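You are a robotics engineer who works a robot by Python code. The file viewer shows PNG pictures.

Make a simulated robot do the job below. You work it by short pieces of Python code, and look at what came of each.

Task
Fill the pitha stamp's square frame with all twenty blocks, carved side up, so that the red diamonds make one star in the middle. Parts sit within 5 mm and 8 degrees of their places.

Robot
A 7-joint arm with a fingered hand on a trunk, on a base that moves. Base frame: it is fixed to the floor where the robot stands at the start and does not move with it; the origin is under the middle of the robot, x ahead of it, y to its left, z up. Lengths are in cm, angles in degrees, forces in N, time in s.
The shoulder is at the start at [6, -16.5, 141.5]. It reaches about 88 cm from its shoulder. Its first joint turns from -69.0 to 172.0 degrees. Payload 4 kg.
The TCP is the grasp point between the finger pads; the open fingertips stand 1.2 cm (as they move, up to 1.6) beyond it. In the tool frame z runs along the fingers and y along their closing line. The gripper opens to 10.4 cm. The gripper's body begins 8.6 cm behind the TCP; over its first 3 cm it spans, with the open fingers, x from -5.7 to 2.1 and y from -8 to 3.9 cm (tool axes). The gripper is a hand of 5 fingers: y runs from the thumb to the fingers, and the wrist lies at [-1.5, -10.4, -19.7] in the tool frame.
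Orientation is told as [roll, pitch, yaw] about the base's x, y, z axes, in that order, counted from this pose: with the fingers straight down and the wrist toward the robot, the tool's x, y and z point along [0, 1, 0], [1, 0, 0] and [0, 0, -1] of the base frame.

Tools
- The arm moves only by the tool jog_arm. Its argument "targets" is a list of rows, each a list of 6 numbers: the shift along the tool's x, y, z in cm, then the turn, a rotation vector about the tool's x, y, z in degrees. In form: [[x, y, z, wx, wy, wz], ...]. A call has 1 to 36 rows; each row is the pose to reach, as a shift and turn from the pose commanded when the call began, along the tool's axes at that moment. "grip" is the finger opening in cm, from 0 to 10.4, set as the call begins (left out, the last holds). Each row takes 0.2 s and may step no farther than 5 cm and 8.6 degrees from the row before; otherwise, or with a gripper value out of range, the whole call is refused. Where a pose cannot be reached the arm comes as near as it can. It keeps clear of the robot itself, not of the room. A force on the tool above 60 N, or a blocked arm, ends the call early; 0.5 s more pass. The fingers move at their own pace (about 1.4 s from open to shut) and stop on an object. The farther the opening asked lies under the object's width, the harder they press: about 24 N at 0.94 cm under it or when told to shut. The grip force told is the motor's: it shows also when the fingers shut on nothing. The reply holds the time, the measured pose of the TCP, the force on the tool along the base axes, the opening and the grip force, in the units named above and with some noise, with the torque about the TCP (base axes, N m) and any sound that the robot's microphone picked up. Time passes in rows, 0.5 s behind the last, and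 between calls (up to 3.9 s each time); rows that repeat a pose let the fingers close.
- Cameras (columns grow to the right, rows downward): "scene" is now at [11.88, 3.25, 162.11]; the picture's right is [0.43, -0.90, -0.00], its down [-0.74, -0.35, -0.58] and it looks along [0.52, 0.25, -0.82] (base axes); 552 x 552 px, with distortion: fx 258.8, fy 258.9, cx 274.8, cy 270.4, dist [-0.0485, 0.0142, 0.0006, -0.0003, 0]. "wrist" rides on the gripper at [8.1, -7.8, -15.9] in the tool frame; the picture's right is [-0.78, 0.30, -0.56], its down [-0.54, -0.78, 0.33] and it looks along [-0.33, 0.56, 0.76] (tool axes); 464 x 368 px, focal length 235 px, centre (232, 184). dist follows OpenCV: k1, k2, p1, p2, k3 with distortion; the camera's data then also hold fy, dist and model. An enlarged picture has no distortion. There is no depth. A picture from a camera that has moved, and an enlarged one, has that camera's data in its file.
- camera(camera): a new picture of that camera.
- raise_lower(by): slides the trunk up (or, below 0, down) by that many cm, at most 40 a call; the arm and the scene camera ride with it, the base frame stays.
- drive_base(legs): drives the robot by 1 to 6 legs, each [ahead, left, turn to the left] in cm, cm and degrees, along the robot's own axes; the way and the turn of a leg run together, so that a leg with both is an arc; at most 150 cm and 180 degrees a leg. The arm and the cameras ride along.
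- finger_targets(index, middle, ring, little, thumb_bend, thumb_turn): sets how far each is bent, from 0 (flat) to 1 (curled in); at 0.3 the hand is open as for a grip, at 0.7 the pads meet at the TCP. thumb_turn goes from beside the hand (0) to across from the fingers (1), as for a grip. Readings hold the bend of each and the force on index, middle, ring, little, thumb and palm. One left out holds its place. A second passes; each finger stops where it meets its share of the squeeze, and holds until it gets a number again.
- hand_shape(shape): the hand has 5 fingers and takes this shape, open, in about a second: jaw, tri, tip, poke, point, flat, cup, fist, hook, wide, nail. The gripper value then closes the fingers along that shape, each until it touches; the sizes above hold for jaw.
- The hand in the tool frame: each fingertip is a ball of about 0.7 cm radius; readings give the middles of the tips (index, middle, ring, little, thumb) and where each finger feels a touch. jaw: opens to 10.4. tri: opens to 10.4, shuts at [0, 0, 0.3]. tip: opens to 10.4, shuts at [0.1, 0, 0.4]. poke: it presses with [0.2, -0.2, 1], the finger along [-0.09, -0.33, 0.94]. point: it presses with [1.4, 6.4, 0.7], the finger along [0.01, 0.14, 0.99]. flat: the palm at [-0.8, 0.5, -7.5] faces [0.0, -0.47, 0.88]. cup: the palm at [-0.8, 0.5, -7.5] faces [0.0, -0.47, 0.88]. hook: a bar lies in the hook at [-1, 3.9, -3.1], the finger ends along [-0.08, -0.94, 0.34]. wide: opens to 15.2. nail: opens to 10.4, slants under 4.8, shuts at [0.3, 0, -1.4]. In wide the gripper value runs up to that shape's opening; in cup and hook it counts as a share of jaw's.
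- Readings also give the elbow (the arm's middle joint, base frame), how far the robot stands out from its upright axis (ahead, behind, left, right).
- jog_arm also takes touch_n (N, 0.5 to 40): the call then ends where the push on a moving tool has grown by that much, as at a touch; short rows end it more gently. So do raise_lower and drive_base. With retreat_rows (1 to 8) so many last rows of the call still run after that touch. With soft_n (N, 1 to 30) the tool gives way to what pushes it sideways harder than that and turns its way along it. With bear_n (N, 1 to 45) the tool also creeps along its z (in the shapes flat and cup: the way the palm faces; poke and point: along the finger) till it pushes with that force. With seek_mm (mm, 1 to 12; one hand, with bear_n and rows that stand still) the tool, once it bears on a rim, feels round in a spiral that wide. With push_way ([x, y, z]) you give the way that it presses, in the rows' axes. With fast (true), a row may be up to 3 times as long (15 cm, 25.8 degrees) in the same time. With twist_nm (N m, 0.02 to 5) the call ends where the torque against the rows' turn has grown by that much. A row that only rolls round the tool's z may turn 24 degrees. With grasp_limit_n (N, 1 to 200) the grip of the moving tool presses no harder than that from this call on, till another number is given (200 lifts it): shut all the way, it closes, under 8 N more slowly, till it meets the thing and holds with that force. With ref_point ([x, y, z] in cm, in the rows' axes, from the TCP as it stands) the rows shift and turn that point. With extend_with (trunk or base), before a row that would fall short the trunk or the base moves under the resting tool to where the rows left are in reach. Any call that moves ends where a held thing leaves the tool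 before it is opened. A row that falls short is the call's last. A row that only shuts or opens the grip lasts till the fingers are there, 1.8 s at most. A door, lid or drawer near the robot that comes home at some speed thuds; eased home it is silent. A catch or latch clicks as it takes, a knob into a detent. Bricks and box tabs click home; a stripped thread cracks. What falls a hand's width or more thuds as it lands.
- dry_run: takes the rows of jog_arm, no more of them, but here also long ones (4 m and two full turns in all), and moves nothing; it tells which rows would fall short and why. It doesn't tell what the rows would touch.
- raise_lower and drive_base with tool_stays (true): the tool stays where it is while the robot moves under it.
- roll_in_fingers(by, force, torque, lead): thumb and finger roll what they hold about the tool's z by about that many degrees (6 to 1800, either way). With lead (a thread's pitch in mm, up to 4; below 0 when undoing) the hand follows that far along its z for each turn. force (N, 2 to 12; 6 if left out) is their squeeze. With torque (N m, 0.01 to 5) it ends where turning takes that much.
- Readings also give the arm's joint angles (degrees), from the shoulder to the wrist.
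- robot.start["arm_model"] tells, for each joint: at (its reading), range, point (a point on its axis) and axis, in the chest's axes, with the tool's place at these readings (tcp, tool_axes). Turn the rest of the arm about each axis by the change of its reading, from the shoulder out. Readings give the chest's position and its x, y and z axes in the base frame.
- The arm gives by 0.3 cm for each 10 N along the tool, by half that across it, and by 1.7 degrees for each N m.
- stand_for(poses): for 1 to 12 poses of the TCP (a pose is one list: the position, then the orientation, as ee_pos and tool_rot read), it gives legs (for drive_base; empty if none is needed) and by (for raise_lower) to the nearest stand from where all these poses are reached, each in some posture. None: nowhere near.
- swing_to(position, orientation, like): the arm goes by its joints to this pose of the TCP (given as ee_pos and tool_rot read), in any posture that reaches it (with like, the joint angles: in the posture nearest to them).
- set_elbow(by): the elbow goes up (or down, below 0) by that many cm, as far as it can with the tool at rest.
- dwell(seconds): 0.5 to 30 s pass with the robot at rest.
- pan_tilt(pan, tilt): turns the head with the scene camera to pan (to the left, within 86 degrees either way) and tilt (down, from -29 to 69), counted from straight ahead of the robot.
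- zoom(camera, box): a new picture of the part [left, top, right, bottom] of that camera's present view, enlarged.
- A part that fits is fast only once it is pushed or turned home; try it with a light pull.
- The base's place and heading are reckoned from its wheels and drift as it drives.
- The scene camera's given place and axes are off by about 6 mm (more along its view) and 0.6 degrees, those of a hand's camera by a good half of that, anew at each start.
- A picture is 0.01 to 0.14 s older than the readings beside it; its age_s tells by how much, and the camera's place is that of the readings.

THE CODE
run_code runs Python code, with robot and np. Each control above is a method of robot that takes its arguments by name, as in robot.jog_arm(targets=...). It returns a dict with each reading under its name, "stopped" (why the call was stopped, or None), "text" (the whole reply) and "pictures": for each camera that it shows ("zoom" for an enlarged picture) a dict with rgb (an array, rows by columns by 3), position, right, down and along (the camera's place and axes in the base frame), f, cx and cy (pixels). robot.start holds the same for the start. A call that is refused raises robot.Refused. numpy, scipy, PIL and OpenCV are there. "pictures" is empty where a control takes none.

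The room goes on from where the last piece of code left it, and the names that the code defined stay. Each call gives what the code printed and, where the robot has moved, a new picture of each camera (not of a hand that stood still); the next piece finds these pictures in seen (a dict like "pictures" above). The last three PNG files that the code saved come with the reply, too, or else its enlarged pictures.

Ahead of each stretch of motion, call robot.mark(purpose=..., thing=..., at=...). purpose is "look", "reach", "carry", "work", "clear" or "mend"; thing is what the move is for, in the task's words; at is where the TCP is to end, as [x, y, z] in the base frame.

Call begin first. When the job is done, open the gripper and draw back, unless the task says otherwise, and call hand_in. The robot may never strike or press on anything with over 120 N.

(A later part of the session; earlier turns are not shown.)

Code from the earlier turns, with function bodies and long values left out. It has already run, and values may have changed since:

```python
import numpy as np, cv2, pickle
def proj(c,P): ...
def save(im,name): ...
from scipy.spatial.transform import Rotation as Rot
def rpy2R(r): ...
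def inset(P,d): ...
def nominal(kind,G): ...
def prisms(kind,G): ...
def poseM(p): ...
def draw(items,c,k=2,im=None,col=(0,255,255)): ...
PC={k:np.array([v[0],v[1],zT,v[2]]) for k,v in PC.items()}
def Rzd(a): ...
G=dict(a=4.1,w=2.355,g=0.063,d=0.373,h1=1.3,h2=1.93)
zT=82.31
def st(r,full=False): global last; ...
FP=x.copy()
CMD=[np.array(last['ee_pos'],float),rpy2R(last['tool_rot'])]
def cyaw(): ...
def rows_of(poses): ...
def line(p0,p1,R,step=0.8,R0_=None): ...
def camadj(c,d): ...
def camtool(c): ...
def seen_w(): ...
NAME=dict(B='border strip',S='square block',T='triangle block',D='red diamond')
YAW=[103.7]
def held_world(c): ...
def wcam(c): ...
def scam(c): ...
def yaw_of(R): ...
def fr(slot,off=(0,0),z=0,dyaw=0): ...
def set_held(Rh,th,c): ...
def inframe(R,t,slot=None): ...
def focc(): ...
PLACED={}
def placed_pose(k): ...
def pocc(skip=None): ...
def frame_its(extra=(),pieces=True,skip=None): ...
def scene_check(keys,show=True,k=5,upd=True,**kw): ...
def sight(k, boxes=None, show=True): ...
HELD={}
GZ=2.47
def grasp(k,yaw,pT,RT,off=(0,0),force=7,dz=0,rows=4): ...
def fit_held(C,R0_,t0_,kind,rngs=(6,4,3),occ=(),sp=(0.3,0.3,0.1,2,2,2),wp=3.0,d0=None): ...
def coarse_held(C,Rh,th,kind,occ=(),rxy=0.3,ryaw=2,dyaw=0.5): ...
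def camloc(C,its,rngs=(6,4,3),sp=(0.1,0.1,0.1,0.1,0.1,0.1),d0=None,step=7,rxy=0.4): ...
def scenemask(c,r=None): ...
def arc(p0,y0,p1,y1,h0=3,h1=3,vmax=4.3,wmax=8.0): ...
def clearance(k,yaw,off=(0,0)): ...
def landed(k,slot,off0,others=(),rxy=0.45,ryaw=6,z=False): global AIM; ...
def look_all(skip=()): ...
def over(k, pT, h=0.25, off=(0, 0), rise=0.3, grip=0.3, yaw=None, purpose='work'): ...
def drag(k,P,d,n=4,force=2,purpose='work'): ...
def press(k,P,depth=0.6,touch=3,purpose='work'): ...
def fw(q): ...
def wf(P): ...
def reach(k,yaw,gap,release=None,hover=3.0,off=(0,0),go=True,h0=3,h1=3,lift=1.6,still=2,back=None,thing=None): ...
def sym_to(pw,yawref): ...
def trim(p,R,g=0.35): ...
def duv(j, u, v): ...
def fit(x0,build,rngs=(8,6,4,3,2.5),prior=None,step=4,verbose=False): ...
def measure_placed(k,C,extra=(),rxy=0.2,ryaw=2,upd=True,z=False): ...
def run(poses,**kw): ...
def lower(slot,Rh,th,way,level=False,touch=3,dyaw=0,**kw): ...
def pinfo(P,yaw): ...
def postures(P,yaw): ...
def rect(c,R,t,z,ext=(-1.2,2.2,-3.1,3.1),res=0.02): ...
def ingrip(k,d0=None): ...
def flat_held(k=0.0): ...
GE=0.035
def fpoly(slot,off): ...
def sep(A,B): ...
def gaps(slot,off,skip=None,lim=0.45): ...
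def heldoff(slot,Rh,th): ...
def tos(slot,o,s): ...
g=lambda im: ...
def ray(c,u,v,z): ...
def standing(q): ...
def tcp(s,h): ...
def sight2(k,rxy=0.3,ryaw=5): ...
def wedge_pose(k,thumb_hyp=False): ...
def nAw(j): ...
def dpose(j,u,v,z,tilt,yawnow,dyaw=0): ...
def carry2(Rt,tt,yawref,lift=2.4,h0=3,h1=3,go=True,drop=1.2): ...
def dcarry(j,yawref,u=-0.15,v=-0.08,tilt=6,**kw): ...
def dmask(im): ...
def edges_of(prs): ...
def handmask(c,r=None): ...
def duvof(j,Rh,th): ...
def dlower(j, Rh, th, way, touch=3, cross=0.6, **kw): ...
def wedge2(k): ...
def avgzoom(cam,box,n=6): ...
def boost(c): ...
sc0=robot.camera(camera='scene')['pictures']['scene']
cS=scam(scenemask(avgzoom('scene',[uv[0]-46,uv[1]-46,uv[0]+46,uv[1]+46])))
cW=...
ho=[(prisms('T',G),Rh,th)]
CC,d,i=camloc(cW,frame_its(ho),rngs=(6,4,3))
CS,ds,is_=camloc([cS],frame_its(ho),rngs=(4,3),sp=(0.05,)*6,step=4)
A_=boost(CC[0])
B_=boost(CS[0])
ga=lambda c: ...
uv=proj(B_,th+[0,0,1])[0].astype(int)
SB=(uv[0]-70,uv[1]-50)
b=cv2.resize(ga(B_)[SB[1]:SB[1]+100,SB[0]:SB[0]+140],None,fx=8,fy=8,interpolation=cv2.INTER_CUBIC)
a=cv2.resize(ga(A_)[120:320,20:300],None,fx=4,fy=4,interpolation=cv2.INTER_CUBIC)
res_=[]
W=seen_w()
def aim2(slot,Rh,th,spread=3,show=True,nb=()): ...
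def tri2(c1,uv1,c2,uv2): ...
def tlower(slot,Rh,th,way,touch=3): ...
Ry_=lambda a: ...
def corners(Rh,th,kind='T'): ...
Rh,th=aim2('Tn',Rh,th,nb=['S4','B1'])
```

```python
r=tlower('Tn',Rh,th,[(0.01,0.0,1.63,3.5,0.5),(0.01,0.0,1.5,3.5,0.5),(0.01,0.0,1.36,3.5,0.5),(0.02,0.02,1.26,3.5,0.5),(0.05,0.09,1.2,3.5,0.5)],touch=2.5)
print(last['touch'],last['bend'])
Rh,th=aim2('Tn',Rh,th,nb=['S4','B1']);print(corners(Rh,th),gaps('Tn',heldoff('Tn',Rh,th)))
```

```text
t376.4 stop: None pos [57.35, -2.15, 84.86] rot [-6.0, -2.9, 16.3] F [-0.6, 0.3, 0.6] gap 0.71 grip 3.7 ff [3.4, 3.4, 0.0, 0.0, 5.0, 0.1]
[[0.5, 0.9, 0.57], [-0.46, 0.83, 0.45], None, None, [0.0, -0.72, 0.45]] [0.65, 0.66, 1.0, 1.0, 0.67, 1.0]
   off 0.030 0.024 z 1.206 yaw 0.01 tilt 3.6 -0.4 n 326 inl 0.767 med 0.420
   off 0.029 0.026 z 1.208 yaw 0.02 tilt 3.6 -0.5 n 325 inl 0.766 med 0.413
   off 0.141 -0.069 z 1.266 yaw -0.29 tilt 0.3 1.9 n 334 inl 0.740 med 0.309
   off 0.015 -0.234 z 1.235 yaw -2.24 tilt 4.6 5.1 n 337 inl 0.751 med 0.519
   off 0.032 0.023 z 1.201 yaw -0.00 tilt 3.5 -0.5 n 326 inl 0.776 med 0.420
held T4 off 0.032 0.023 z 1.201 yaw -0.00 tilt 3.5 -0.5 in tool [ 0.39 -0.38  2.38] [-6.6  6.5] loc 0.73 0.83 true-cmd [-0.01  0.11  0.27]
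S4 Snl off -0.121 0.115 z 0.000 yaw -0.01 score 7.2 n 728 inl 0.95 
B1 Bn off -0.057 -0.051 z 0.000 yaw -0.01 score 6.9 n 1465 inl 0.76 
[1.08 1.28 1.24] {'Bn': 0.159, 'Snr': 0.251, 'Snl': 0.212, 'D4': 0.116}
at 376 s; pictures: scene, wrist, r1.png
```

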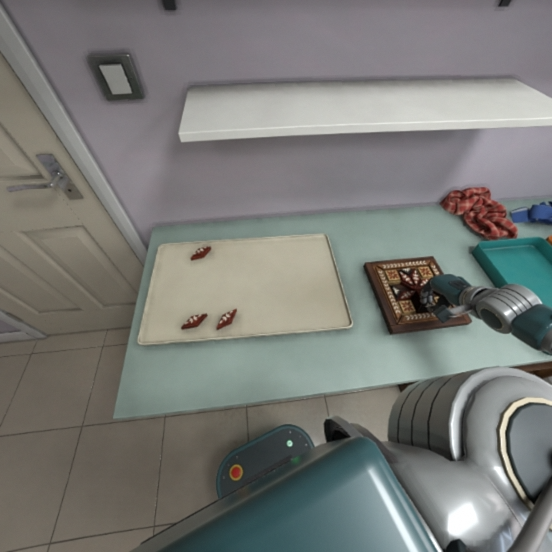

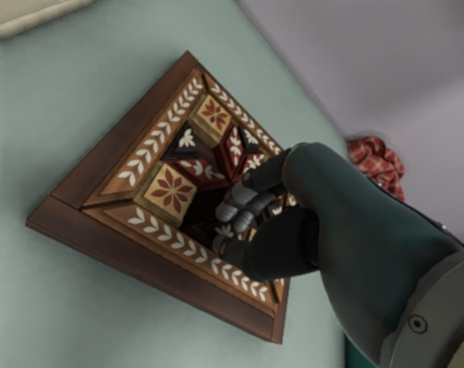

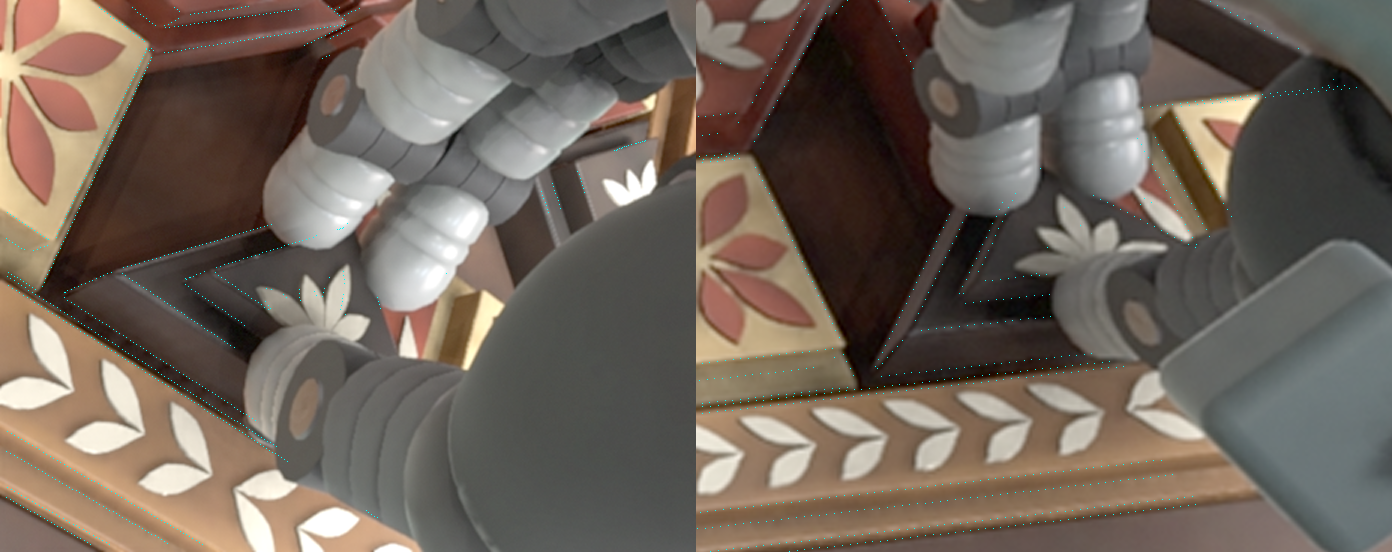

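```python
r=tlower('Tn',Rh,th,[(0.08,0.13,1.2,3.5,0.0)],touch=2.5)
robot.mark(purpose='clear',thing='triangle block',at=CMD[0].tolist())
b=last['bend'];r=st(robot.finger_targets(index=b[0]-0.07,middle=b[1]-0.07,thumb_bend=b[4]-0.012));print(r['fingertips'],r['bend'])
p0=CMD[0].copy();r=run([(p0+[0,0,0.7],CMD[1])])
pT,RT=landed('T4','Tn',(0.0,-0.05),others=['S4','B1'],z=True)
print(gaps('Tn',PLACED['T4']['off'],skip='T4'))
```

```text
t376.9 stop: None pos [57.21, -2.42, 84.68] rot [-6.0, -2.9, 16.3] F [1.0, 1.0, -0.2] gap 0.72 grip 3.8 ff [3.5, 3.2, 0.0, 0.1, 5.0, 0.0]
t378.2 stop: None pos [57.23, -2.42, 84.69] rot [-6.0, -2.9, 16.3] F [0.3, -0.2, 0.0] gap 1.9 grip 0.0 ff [0.0, 0.0, 0.0, 0.0, 0.0, 0.2]
[[0.58, 1.84, 0.43], [-1.0, 1.89, 0.49], [-2.55, -0.6, -6.23], [-3.63, -0.65, -6.84], [-0.09, -1.52, 0.4]] [0.61, 0.61, 1.0, 1.0, 0.65, 1.0]
t378.9 stop: None pos [57.07, -2.61, 85.54] rot [-6.1, -3.0, 16.2] F [0.1, 0.7, -0.1] gap 2.33 grip 0.0 ff [0.0, 0.0, 0.1, 0.1, 0.0, 0.0]
T4 Tn off -0.141 0.018 z 0.245 yaw -0.45 score 6.1 n 399 inl 0.88 
S4 Snl off -0.123 0.113 z 0.000 yaw -0.11 score 7.2 n 713 inl 0.92 
B1 Bn off -0.060 -0.043 z 0.000 yaw -0.00 score 7.0 n 1576 inl 0.76 
true-cmd [-0.1  -0.06  0.27] inl 0.73 0.83
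{'Bn': -0.033, 'Snr': 0.266, 'Snl': 0.212, 'D4': 0.225}
at 379 s; pictures: scene, wrist, r1.png
```

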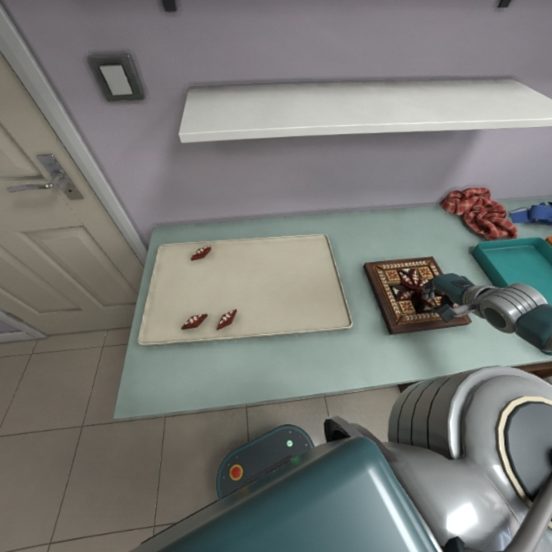

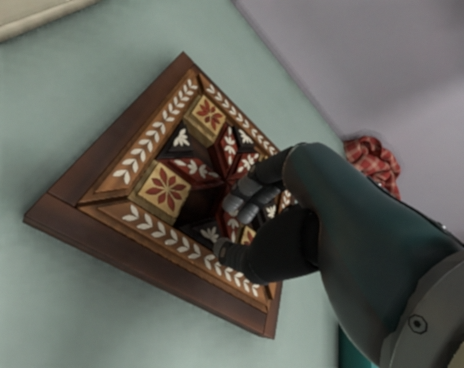

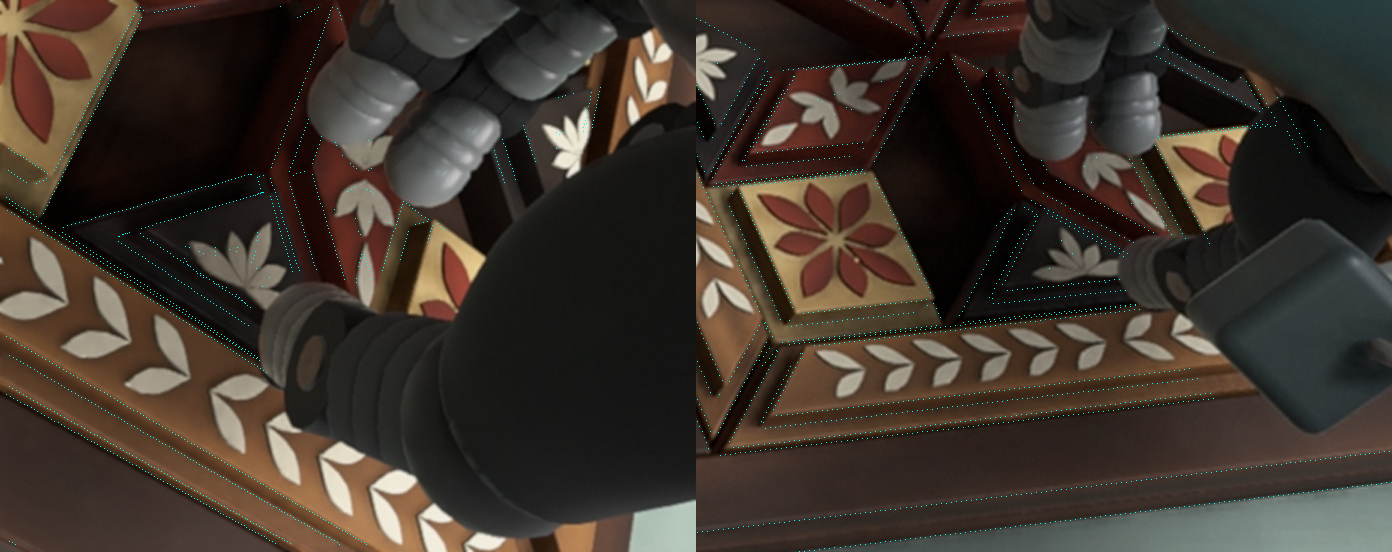

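```python
def close2(k,wbox=None):
    P=placed_pose(k)[:3]+[0,0,1];sc0=robot.camera(camera='scene')['pictures']['scene'];uv=proj(sc0,(P+FP[:3])/2)[0];W=seen_w();uw=proj(wcam(W),P)[0]
    cS=scam(scenemask(avgzoom('scene',[uv[0]-46,uv[1]-46,uv[0]+46,uv[1]+46],5)));raw=[handmask(avgzoom('wrist',b,3)) for b in ([uw[0]-50,uw[1]-40,uw[0]+50,uw[1]+40],[130,130,330,289],[40,20,270,202],[40,150,270,332])]
    e=PLACED.pop(k);ho=[(prisms(k[0],G),)+poseM(fr(e['slot'],e['off'][:2],0,e['off'][2]))]
    CC,d,i=camloc([wcam(c) for c in raw],frame_its(ho),rngs=(6,4,3));CS,ds,is_=camloc([cS],frame_its(ho),rngs=(4,3),sp=(0.05,)*6,step=4);PLACED[k]=e
    return boost(dict(CC[0])),boost(dict(CS[0]))
A_,B_=close2('T4');PLACED['T4']['off']=np.array([0.03,-0.03,0.])
for C in ([A_],[B_],[A_,B_]): measure_placed('T4',C,rxy=0.2,ryaw=2,upd=len(C)==2)
R0_,t0_=poseM(placed_pose('T4'));oc=focc()+pocc('T4')
(R2,t2),dd,i2=fit_held([A_,B_],R0_,t0_,'T',rngs=(5,4,3,2.5),occ=oc,sp=(0.3,0.3,0.3,6,6,4),wp=1);print(inframe(R2,t2,'Tn'),i2)
ga=lambda c:np.clip(255*(c['rgbf']/140.)**0.65,0,255).astype(np.uint8);its=frame_its()
a=draw([(A_,)+it for it in its],A_,k=2,im=cv2.resize(ga(A_),None,fx=2,fy=2,interpolation=cv2.INTER_CUBIC));save(a,'r1.png')
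b=draw([(B_,)+it for it in its],B_,k=4,im=cv2.resize(ga(B_),None,fx=4,fy=4,interpolation=cv2.INTER_CUBIC));uv=(proj(B_,t2+[0,0,1])[0]*4).astype(int);save(b[uv[1]-300:uv[1]+250,uv[0]-450:uv[0]+350],'r2.png')
```

```text
T4 Tn off -0.033 -0.094 z 0.000 yaw -0.53 score 5.8 n 217 inl 0.89 
T4 Tn off -0.021 -0.134 z 0.000 yaw -0.40 score 6.2 n 97 inl 0.84 
T4 Tn off -0.032 -0.099 z 0.000 yaw -0.52 score 5.8 n 318 inl 0.85 
off -0.108 0.003 z 0.255 yaw -0.54 tilt -1.2 0.1 {'n': 523, 'med': 0.2925927091271473, 'inl': 0.847036328871893}
at 379 s; pictures: r1.png, r2.png
```

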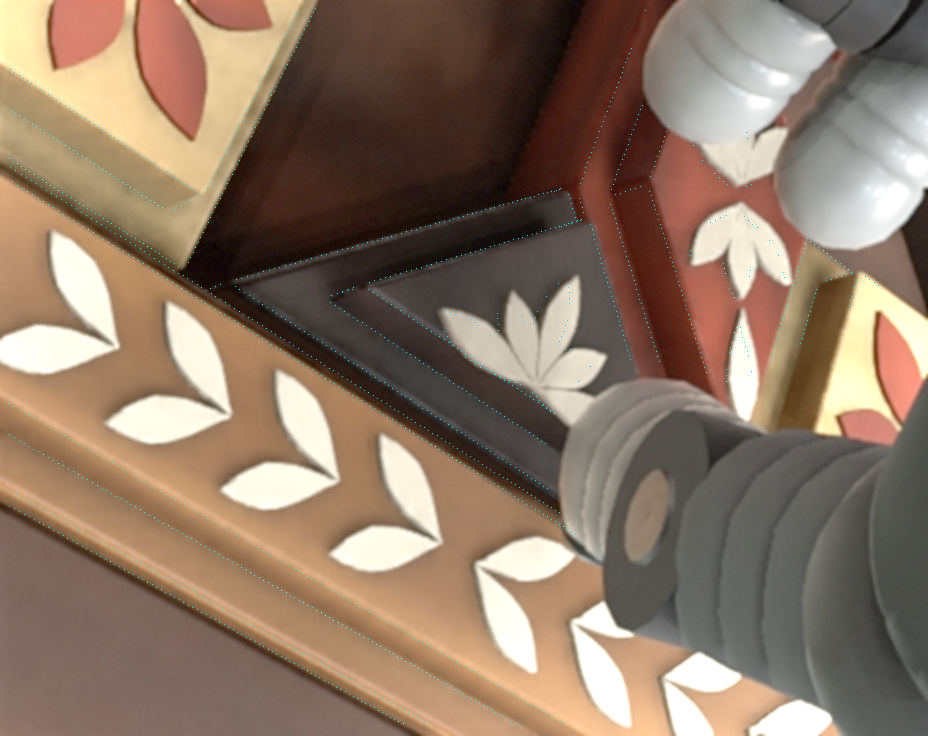

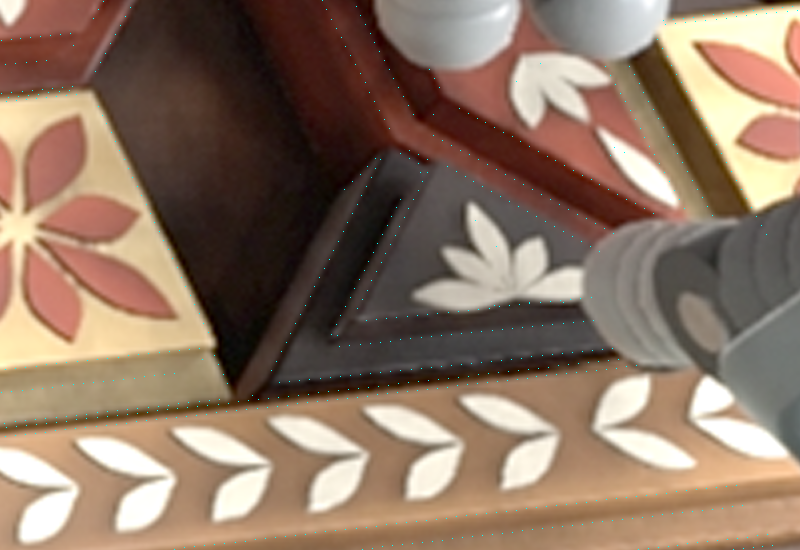

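```python
p0=CMD[0].copy();y0=cyaw();ps=line(p0,p0+[0,0,1.5],rpy2R([0,0,y0]),0.6,CMD[1]);robot.mark(purpose='clear',thing='triangle block',at=ps[-1][0].tolist())
r=run(ps);YAW[0]=y0
k='D7';y=PC[k][3]+67.5;p1=np.r_[PC[k][:2],zT+GZ+3]+rpy2R([0,0,y])@np.array([0,0.05,0])
robot.mark(purpose='reach',thing='red diamond',at=p1.tolist());r=st(robot.hand_shape(shape='tip'))
ps=arc(CMD[0].copy(),y0,p1,y,2,3);r=robot.dry_run(targets=rows_of(ps));print(len(ps),r['text'].split('\n')[0])
if 'every row' in r['text']:
    r=run(ps,grip=3.2);YAW[0]=y;print(last['joint angles'])
    pT,RT,v,d=sight(k);clearance(k,y)
    scene_check(['T4','T2','T1','D6'],show=False,rxy=0.15,upd=False)
```

```text
t379.9 stop: None pos [57.16, -2.6, 87.08] rot [0.0, -0.1, 16.3] F [-0.1, 0.5, 0.4] gap 2.44 grip 0.1 ff [0.0, 0.1, 0.0, 0.0, 0.0, 0.0]
t380.8 stop: None pos [57.14, -2.63, 87.08] rot [-0.1, -0.1, 16.2] F [-0.3, 0.1, 0.0] gap 10.11 grip 0.0 ff [0.0, 0.0, 0.0, 0.1, 0.0, 0.0]
19 every row is in reach
t385.2 stop: None pos [46.86, 50.63, 86.03] rot [-0.3, -0.1, 35.8] F [-0.6, -0.3, -0.5] gap 3.04 grip 0.1 ff [0.0, 0.0, 0.1, 0.1, 0.0, 0.0]
[79.5, 38.8, -114.4, 124.7, 25.4, -74.4, 101.6]
corr [-0.05  0.01 -0.    0.   -0.    0.01] inl 0.73 D7 [ 46.8   50.61  80.57 -31.75] moved [-0.02  0.    0.   -0.25] n 246 inl 0.64 true-cmd [0.   0.14 0.12] [-0.36 -0.06 -0.26]
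tip clearance {0: (4.38, 'D8'), 4: (7.43, 'D8')}
scene corr [-0. -0. -0. -0. -0. -0.] inl 0.90
T4 Tn off 0.184 0.069 z 0.000 yaw 1.48 score 2.7 n 55 inl 0.65 POOR
T2 Tl off -0.069 -0.004 z 0.000 yaw 1.71 score 3.9 n 57 inl 0.72 POOR
T1 Tr off 0.006 -0.030 z 0.000 yaw -0.50 score 0.0 n 1 inl 1.00 POOR
D6 D7 off 0.007 0.004 z 0.000 yaw -2.39 score 0.8 n 17 inl 0.59 POOR
at 385 s; pictures: scene, wrist, r1.png
```

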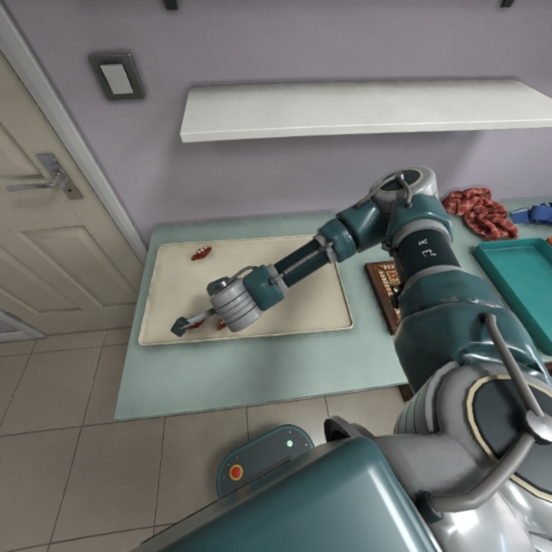

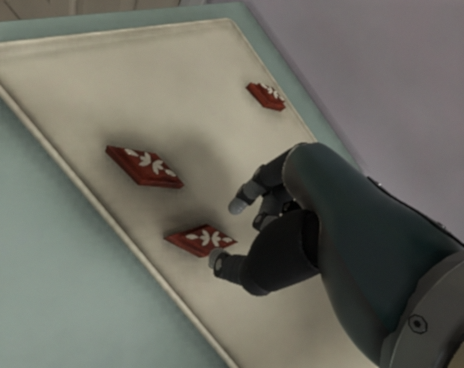

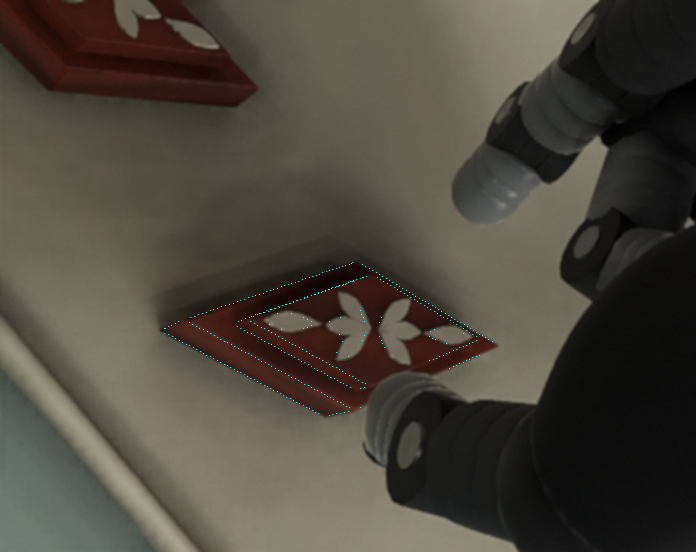

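```python
k='D7';y=PC[k][3]+67.5;trim(pT,RT)
ok=grasp(k,y,pT,RT,off=(0,0.08),force=7,dz=-0.03)
ingrip(k)
if ok and last['grip_force']>6 and last['finger_gap']>1.4 and np.degrees(np.abs(HELD['R'][:2,2]).max())<4:
    ok=dcarry(3,60,u=-0.2)
    if ok:
        Rh,th=held_world(seen_w());Rh,th=aim2('D3',Rh,th,nb=['T4','D4','D1','S4','T2']);duvof(3,Rh,th)
```

```text
t387.1 stop: None pos [46.75, 50.59, 82.84] rot [-0.3, 0.0, 36.3] F [0.1, -0.6, 0.4] gap 3.04 grip 0.1 ff [0.0, 0.0, 0.1, 0.1, 0.0, 0.1]
t388.9 stop: None pos [46.75, 50.57, 82.87] rot [-0.3, 0.0, 36.2] F [-0.5, -0.6, 1.8] gap 1.66 grip 7.4 ff [7.6, 0.1, 0.1, 0.0, 7.2, 0.0]
tips [0.08, 1.56, 0.42] [-0.82, -0.29, -5.52] [-0.01, -1.68, 0.36] touch [[0.16, 0.98, 0.48], None, None, None, [-0.04, -1.08, 0.47]]
corr [-0.11 -0.02  0.01 -0.    0.    0.  ] 0.84 piece [46.67 50.47 80.63] vs tray [-0.13 -0.14  0.06] dyaw 1.5 tilt [0.1 3.2] in tool [ 0.07 -0.13  2.44] {'n': 390, 'med': 0.3233202894458299, 'inl': 0.7974358974358975}
26 rows every row is in reach [59.18 -0.32 86.05] [ 0.17 -9.21 59.04]
t395.2 stop: None pos [59.24, -0.33, 86.16] rot [-0.1, -8.9, 59.1] F [-0.3, 0.4, -0.6] gap 1.52 grip 7.2 ff [6.7, 0.1, 0.1, 0.0, 6.5, 0.0]
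q [-2.2, 109.5, -72.6, 90.0, 42.9, 45.2, 34.2] elbow [39.89, -6.88, 132.6] touch [[0.09, 1.14, 0.47], None, None, None, [0.07, -1.04, 0.39]]
   off 0.133 -0.113 z 2.508 yaw -2.23 tilt -4.0 -4.2 n 559 inl 0.712 med 0.507
   off 0.133 -0.113 z 2.508 yaw -2.23 tilt -4.0 -4.2 n 561 inl 0.717 med 0.507
   off 0.136 -0.094 z 2.510 yaw -2.19 tilt -5.0 -4.9 n 576 inl 0.611 med 0.643
   off 0.134 -0.114 z 2.508 yaw -2.22 tilt -4.0 -4.2 n 557 inl 0.711 med 0.500
   off 0.133 -0.113 z 2.508 yaw -2.22 tilt -4.0 -4.2 n 555 inl 0.708 med 0.509
held D7 off 0.133 -0.113 z 2.508 yaw -2.23 tilt -4.0 -4.2 in tool [ 0.16 -0.17  2.38] [-0.3  3. ] loc 0.72 0.80 true-cmd [ 0.05 -0.04  0.06]
T4 Tn off -0.032 -0.147 z 0.000 yaw -0.40 score 6.6 n 755 inl 0.85 
D4 D2 off -0.175 0.137 z 0.000 yaw 0.15 score 6.6 n 404 inl 0.80 
D1 D4 off -0.060 -0.204 z 0.000 yaw -0.63 score 6.1 n 342 inl 0.87 
S4 Snl off -0.105 0.119 z 0.000 yaw -0.14 score 6.1 n 622 inl 0.83 
T2 Tl off -0.082 -0.019 z 0.000 yaw 0.79 score 5.6 n 461 inl 0.83 
u -0.133 v -0.113 nA -0.014 yaw -2.23 z 2.51 tilt 5.8 cross 0.2 corner z (lead,lead,trail,trail) [2.36 2.39 2.63 2.66] {'Snl': 0.171, 'D4': 0.069, 'D2': 0.006, 'D6': 0.193, 'Tn': 0.2}
at 395 s; pictures: scene, wrist, r1.png
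```

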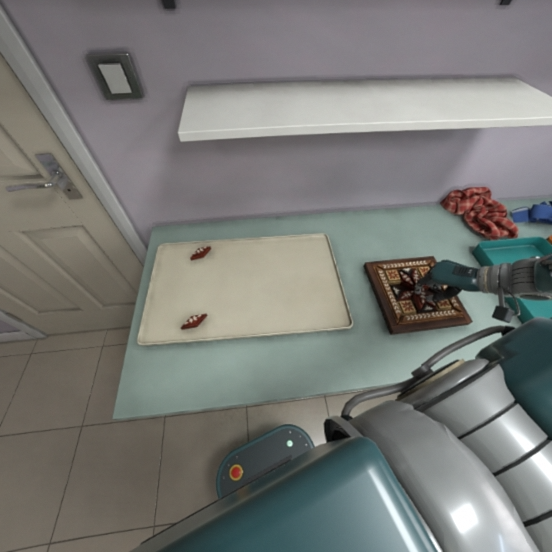

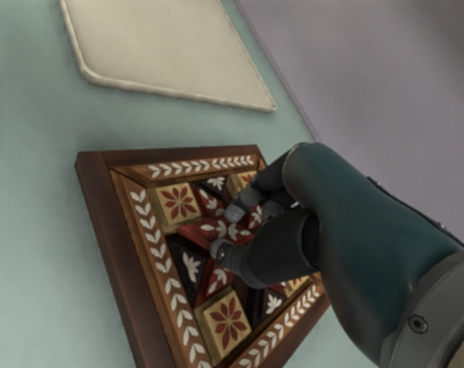

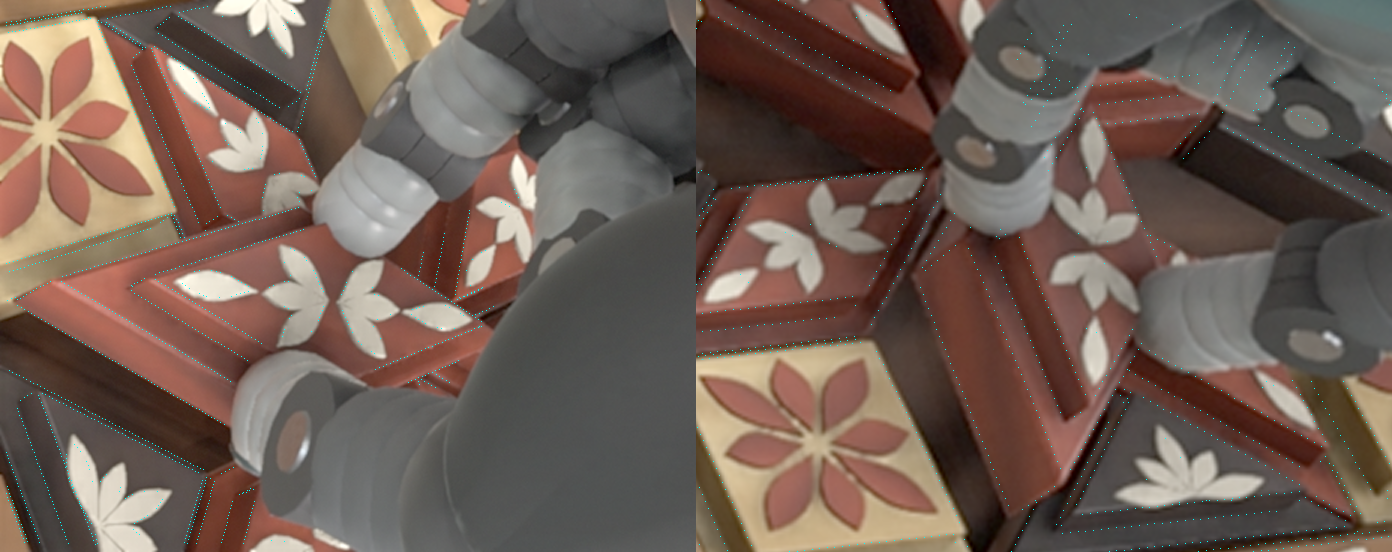

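```python
r=dlower(3,Rh,th,[(-0.11,-0.09,2.15,5),(-0.09,-0.08,1.85,4),(-0.09,-0.08,1.65,3.5)],cross=0.8)
Rh,th=aim2('D3',Rh,th,nb=['T4','D4','S4']);duvof(3,Rh,th)
```

```text
t396.1 stop: None pos [59.28, -0.31, 85.26] rot [0.0, -6.9, 61.3] F [-0.2, 0.0, -0.1] gap 1.52 grip 7.0 ff [7.1, 0.0, 0.0, 0.0, 6.9, 0.0]
   off 0.107 -0.017 z 1.634 yaw -0.01 tilt -2.4 -3.1 n 552 inl 0.770 med 0.536
   off 0.107 -0.016 z 1.633 yaw -0.01 tilt -2.4 -3.1 n 552 inl 0.766 med 0.527
   off 0.137 -0.010 z 1.659 yaw 0.17 tilt -4.6 -3.4 n 574 inl 0.713 med 0.656
   off 0.113 -0.021 z 1.635 yaw 0.03 tilt -2.5 -2.9 n 554 inl 0.756 med 0.552
   off 0.106 -0.016 z 1.635 yaw -0.02 tilt -2.5 -3.1 n 550 inl 0.765 med 0.522
held D7 off 0.107 -0.017 z 1.634 yaw -0.01 tilt -2.4 -3.1 in tool [ 0.16 -0.18  2.4 ] [-0.4  3. ] loc 0.74 0.81 true-cmd [0.05 0.01 0.06]
T4 Tn off -0.032 -0.171 z 0.000 yaw -0.31 score 6.8 n 817 inl 0.76 
D4 D2 off -0.175 0.133 z 0.000 yaw -0.10 score 6.2 n 412 inl 0.83 
S4 Snl off -0.101 0.112 z 0.000 yaw -0.28 score 6.0 n 735 inl 0.81 
u -0.107 v -0.017 nA -0.064 yaw -0.01 z 1.63 tilt 3.9 cross 0.4 corner z (lead,lead,trail,trail) [1.56 1.53 1.74 1.71] {'Bn': 0.287, 'Snl': 0.189, 'D4': 0.252, 'D2': -0.029, 'D0': 0.254, 'D6': 0.197, 'D7': 0.151, 'Tn': 0.263}
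at 396 s; pictures: scene, wrist, r1.png
```

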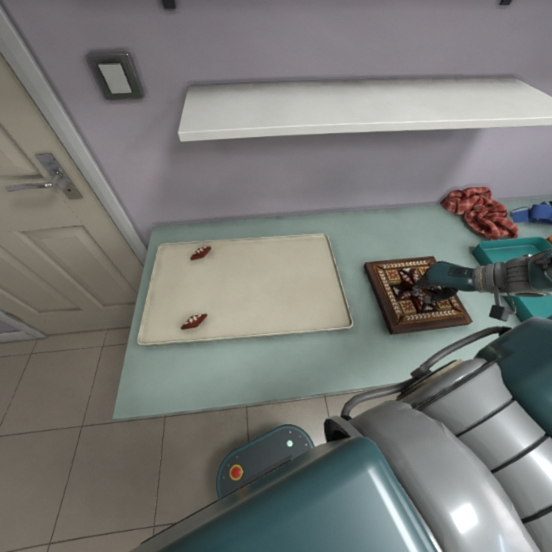

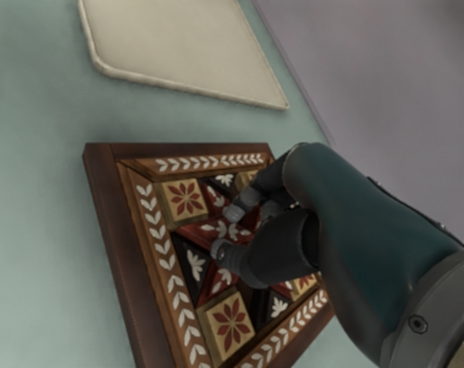

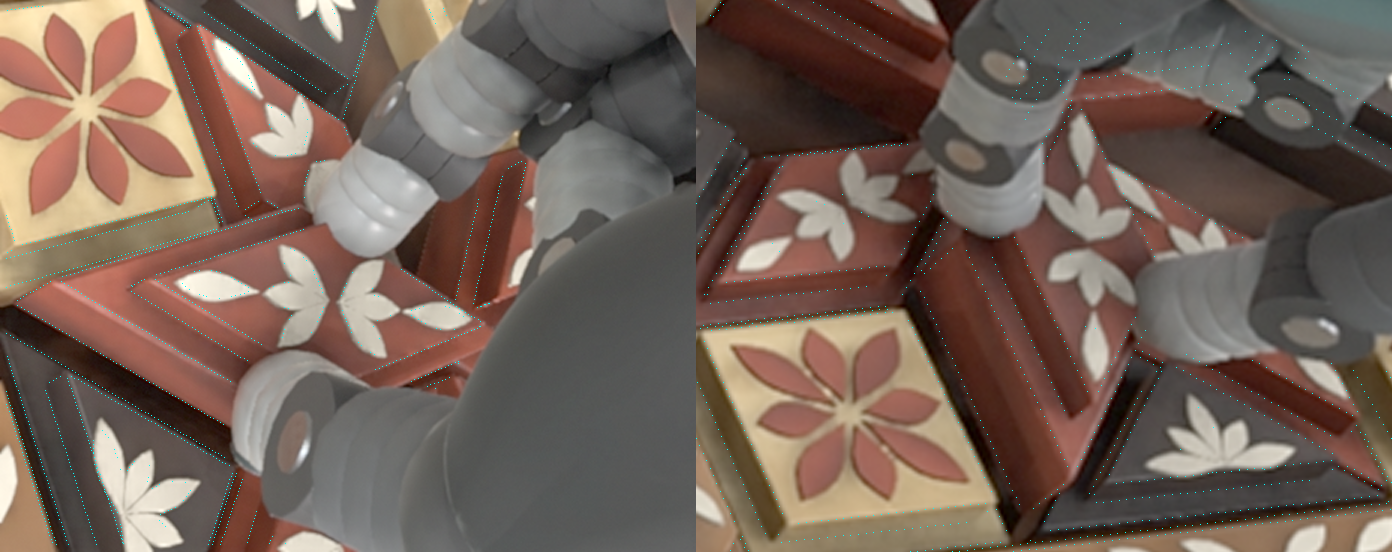

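```python
way=[(-0.06,-0.07,1.52,3.8),(-0.04,-0.08,1.42,3.5),(0.02,-0.11,1.38,2.5),(0.03,-0.115,1.3,1),(0.03,-0.115,1.22,-0.5),(0.03,-0.11,1.16,-2)]
r=dlower(3,Rh,th,way,cross=0.5)
Rh,th=aim2('D3',Rh,th,nb=['T4','D4']);duvof(3,Rh,th)
```

```text
t397.9 stop: None pos [59.25, -0.17, 84.72] rot [-0.3, -0.9, 61.5] F [1.2, 0.2, 0.2] gap 1.52 grip 6.7 ff [7.2, 0.0, 0.0, 0.0, 6.8, 0.1]
   off 0.022 -0.131 z 1.142 yaw 1.51 tilt 1.0 1.2 n 562 inl 0.653 med 0.603
   off -0.007 -0.082 z 1.122 yaw 2.20 tilt 1.9 0.4 n 545 inl 0.734 med 0.469
   off 0.102 -0.143 z 1.099 yaw 2.24 tilt -0.3 0.7 n 542 inl 0.661 med 0.554
   off 0.087 -0.171 z 1.118 yaw 1.81 tilt 0.9 2.1 n 547 inl 0.707 med 0.552
   off -0.005 -0.083 z 1.126 yaw 2.19 tilt 1.8 0.4 n 550 inl 0.720 med 0.481
held D7 off -0.007 -0.082 z 1.122 yaw 2.20 tilt 1.9 0.4 in tool [ 0.21 -0.15  2.39] [-1.4  2.5] loc 0.69 0.80 true-cmd [0.1  0.01 0.01]
T4 Tn off -0.037 -0.136 z 0.000 yaw -0.36 score 7.0 n 833 inl 0.84 
D4 D2 off -0.104 0.177 z 0.000 yaw 1.67 score 5.8 n 441 inl 0.83 
u 0.007 v -0.082 nA 0.062 yaw 2.20 z 1.12 tilt -1.6 cross 1.0 corner z (lead,lead,trail,trail) [1.23 1.15 1.09 1.02] {'Bn': 0.12, 'Snl': 0.234, 'D4': 0.165, 'D2': 0.159, 'D0': 0.245, 'D6': 0.275, 'D7': 0.144, 'Tn': -0.02}
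at 398 s; pictures: scene, wrist, r1.png
```

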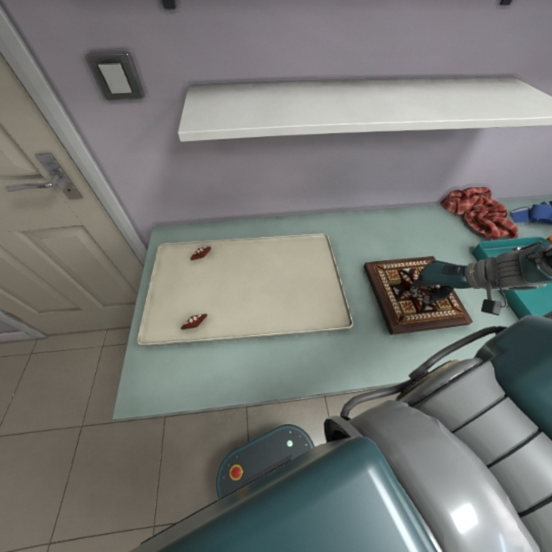

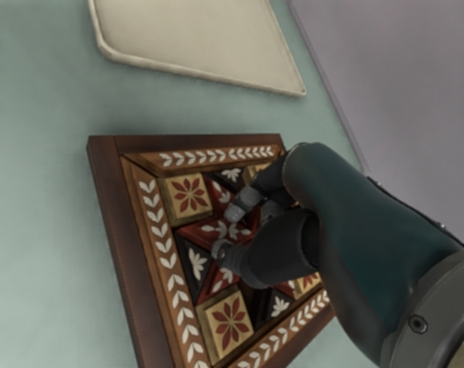

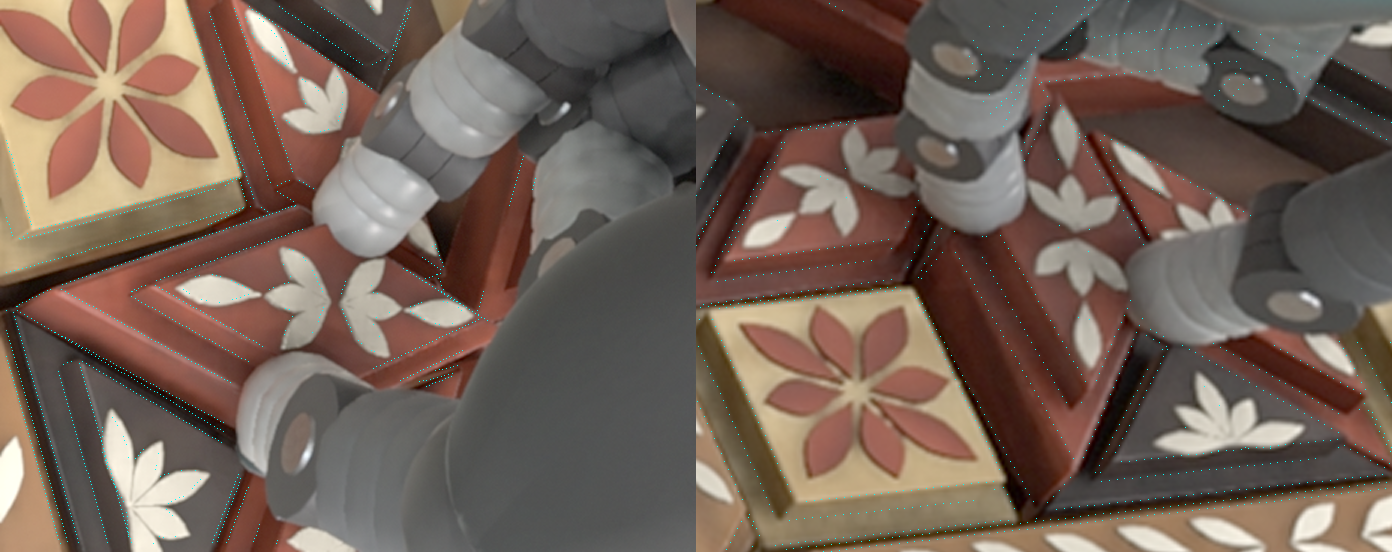

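```python
def softgo(up=0.7):
    robot.mark(purpose='clear',thing=NAME[HELD['k'][0]],at=(CMD[0]+[0,0,up]).tolist())
    b=last['bend'];r=st(robot.finger_targets(index=b[0]-0.045,thumb_bend=b[4]-0.018));print(r['fingertips'][0],r['fingertips'][4],b,r['bend'])
    if max(r['finger forces'])>1: print('STILL TOUCHING');return r
    return run([(CMD[0]+[0,0,up],CMD[1])])
r=softgo()
pT,RT=landed('D7','D3',duv(3,0.02,-0.08),others=['D4','D1','T4','T2','S4'],z=True)
print(gaps('D3',PLACED['D7']['off'],skip='D7',lim=0.3))
```

```text
t399.1 stop: None pos [59.25, -0.18, 84.74] rot [-0.3, -0.9, 61.5] F [0.9, 0.1, -0.3] gap 2.58 grip 0.1 ff [0.0, 0.0, 0.0, 0.0, 0.1, 0.1]
[0.17, 2.2, 0.41] [-0.06, -1.81, 0.23] [0.63, 1.0, 1.0, 1.0, 0.64, 1.0] [0.58, 1.0, 1.0, 1.0, 0.62, 1.0]
t399.9 stop: None pos [59.33, -0.21, 85.54] rot [-0.5, -0.9, 61.4] F [-1.0, 0.7, 0.2] gap 2.66 grip 0.1 ff [0.1, 0.0, 0.0, 0.1, 0.1, 0.0]
D7 D3 off -0.021 -0.169 z 0.034 yaw -0.10 score 6.9 n 460 inl 0.84 
D4 D2 off -0.111 0.142 z 0.000 yaw 1.08 score 6.1 n 646 inl 0.81 
D1 D4 off -0.060 -0.203 z 0.000 yaw -0.57 score 7.1 n 474 inl 0.84 
T4 Tn off -0.033 -0.131 z 0.000 yaw -0.26 score 7.2 n 875 inl 0.80 
T2 Tl off -0.228 0.127 z 0.000 yaw 0.12 score 6.2 n 251 inl 0.74 
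S4 Snl off -0.124 0.105 z 0.000 yaw 0.02 score 7.0 n 788 inl 0.86 
true-cmd [0.08 0.05 0.11] inl 0.72 0.81
{'Bn': 0.161, 'D4': 0.1, 'D2': 0.219, 'D6': 0.29, 'Tn': 0.045}
at 400 s; pictures: scene, wrist, r1.png
```

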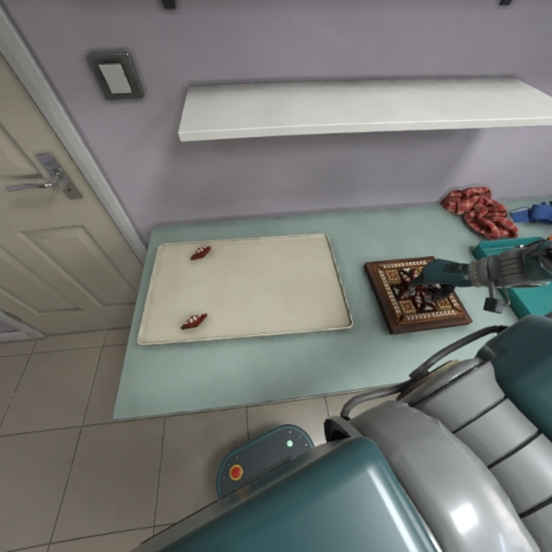

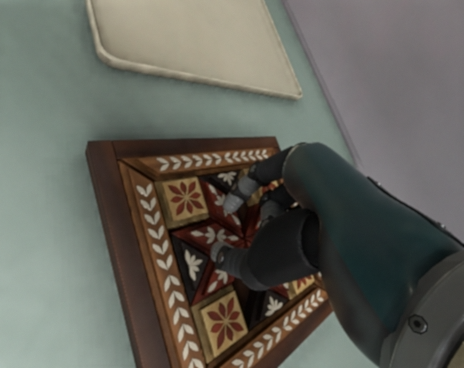

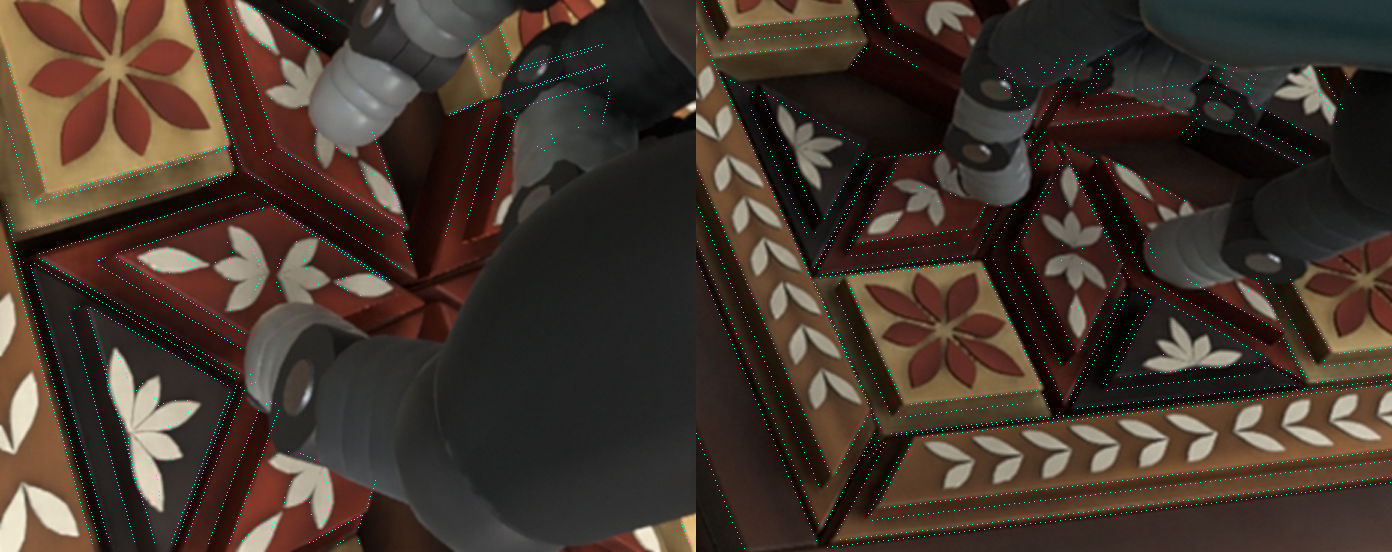

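```python
PLACED['T2']['off']=np.array([-0.06,0.0,0.7])
def wpt(P,y,pitch=0): return (np.array(P,float),rpy2R([0,pitch,y]))
def hov(k,h): return np.r_[PC[k][:2],zT+GZ+h]
def sl(s,h): return fr(s)[:3]+[0,0,2.45+h]
p0=CMD[0].copy()
for first,s1,pit in (('D8','D5',3),('D8','D1',-8),('D3','D5',3),('D3','D1',-8)):
    y=PC[first][3]+67.5
    ch=[wpt(p0+[0,0,2.5],cyaw()),wpt(hov(first,4),y),wpt(hov(first,0),y),wpt(hov(first,4),y),wpt(sl(s1,3.5),-30,pit),wpt(sl(s1,1.1),-30,pit),wpt(sl(s1,1.1),-30,-2)]
    r=robot.dry_run(targets=rows_of(ch));print(first,s1,r['text'][:400].replace('\n',' | '))
print(last['joint angles'],last['elbow'])
```

```text
D8 D5 every row is in reach | fingertips at the last pose, as now bent (base frame): [[64.8, -5.1, 84.6], [61.7, -4.9, 90.8], [60.7, -6.3, 91.5], [59.9, -7.2, 92.0], [60.9, -3.5, 84.5]]
D8 D1 every row is in reach | fingertips at the last pose, as now bent (base frame): [[65.8, 2.6, 84.6], [62.7, 2.8, 90.8], [61.7, 1.4, 91.5], [60.9, 0.5, 91.9], [61.9, 4.2, 84.5]]
D3 D5 every row is in reach | fingertips at the last pose, as now bent (base frame): [[64.8, -5.1, 84.6], [61.7, -4.9, 90.8], [60.7, -6.3, 91.5], [59.9, -7.2, 92.0], [60.9, -3.5, 84.5]]
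D3 D1 every row is in reach | fingertips at the last pose, as now bent (base frame): [[65.8, 2.6, 84.6], [62.7, 2.8, 90.8], [61.7, 1.4, 91.5], [60.9, 0.5, 91.9], [61.9, 4.2, 84.5]]
[-7.2, 111.3, -65.2, 92.1, 34.7, 37.1, 41.0] [40.48, -6.11, 133.53]
at 400 s; pictures: scene, wrist
```

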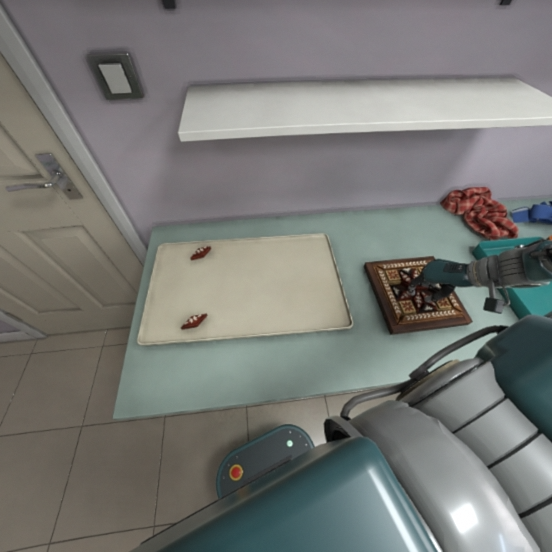

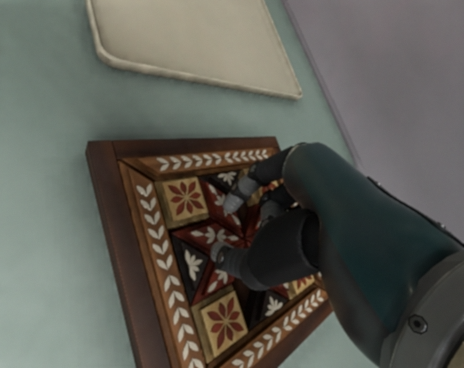

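```python
k='D8';y=PC[k][3]+67.5
ok=reach(k,y,3.2,off=(0,0.08),still=0,lift=1.2,thing='red diamond')
if ok:
    pT,RT,v,d=sight(k)
```

```text
24 rows every row is in reach [44.97 58.99 86.04] 19.608213708421495
t400.7 stop: None pos [59.22, -0.16, 86.7] rot [-0.2, -0.2, 61.4] F [0.4, 0.5, -0.8] gap 2.66 grip 0.1 ff [0.1, 0.0, 0.0, 0.1, 0.1, 0.1]
t405.5 stop: None pos [44.89, 58.94, 86.06] rot [-0.3, 0.0, 19.9] F [-1.0, 0.4, -0.9] gap 3.07 grip 0.0 ff [0.0, 0.1, 0.0, 0.1, 0.1, 0.0]
q [51.8, 21.9, -81.1, 111.1, 17.3, -99.6, 92.0] elbow [48.43, 24.89, 103.59]
corr [-0.03  0.14 -0.01  0.01 -0.    0.01] inl 0.75 D8 [ 44.88  58.96  80.57 -48.12] moved [-0.01 -0.    0.   -0.23] n 237 inl 0.74 true-cmd [-0.07 -0.01  0.01] [-0.29 -0.11  0.39]
at 405 s; pictures: scene, wrist, r1.png
```

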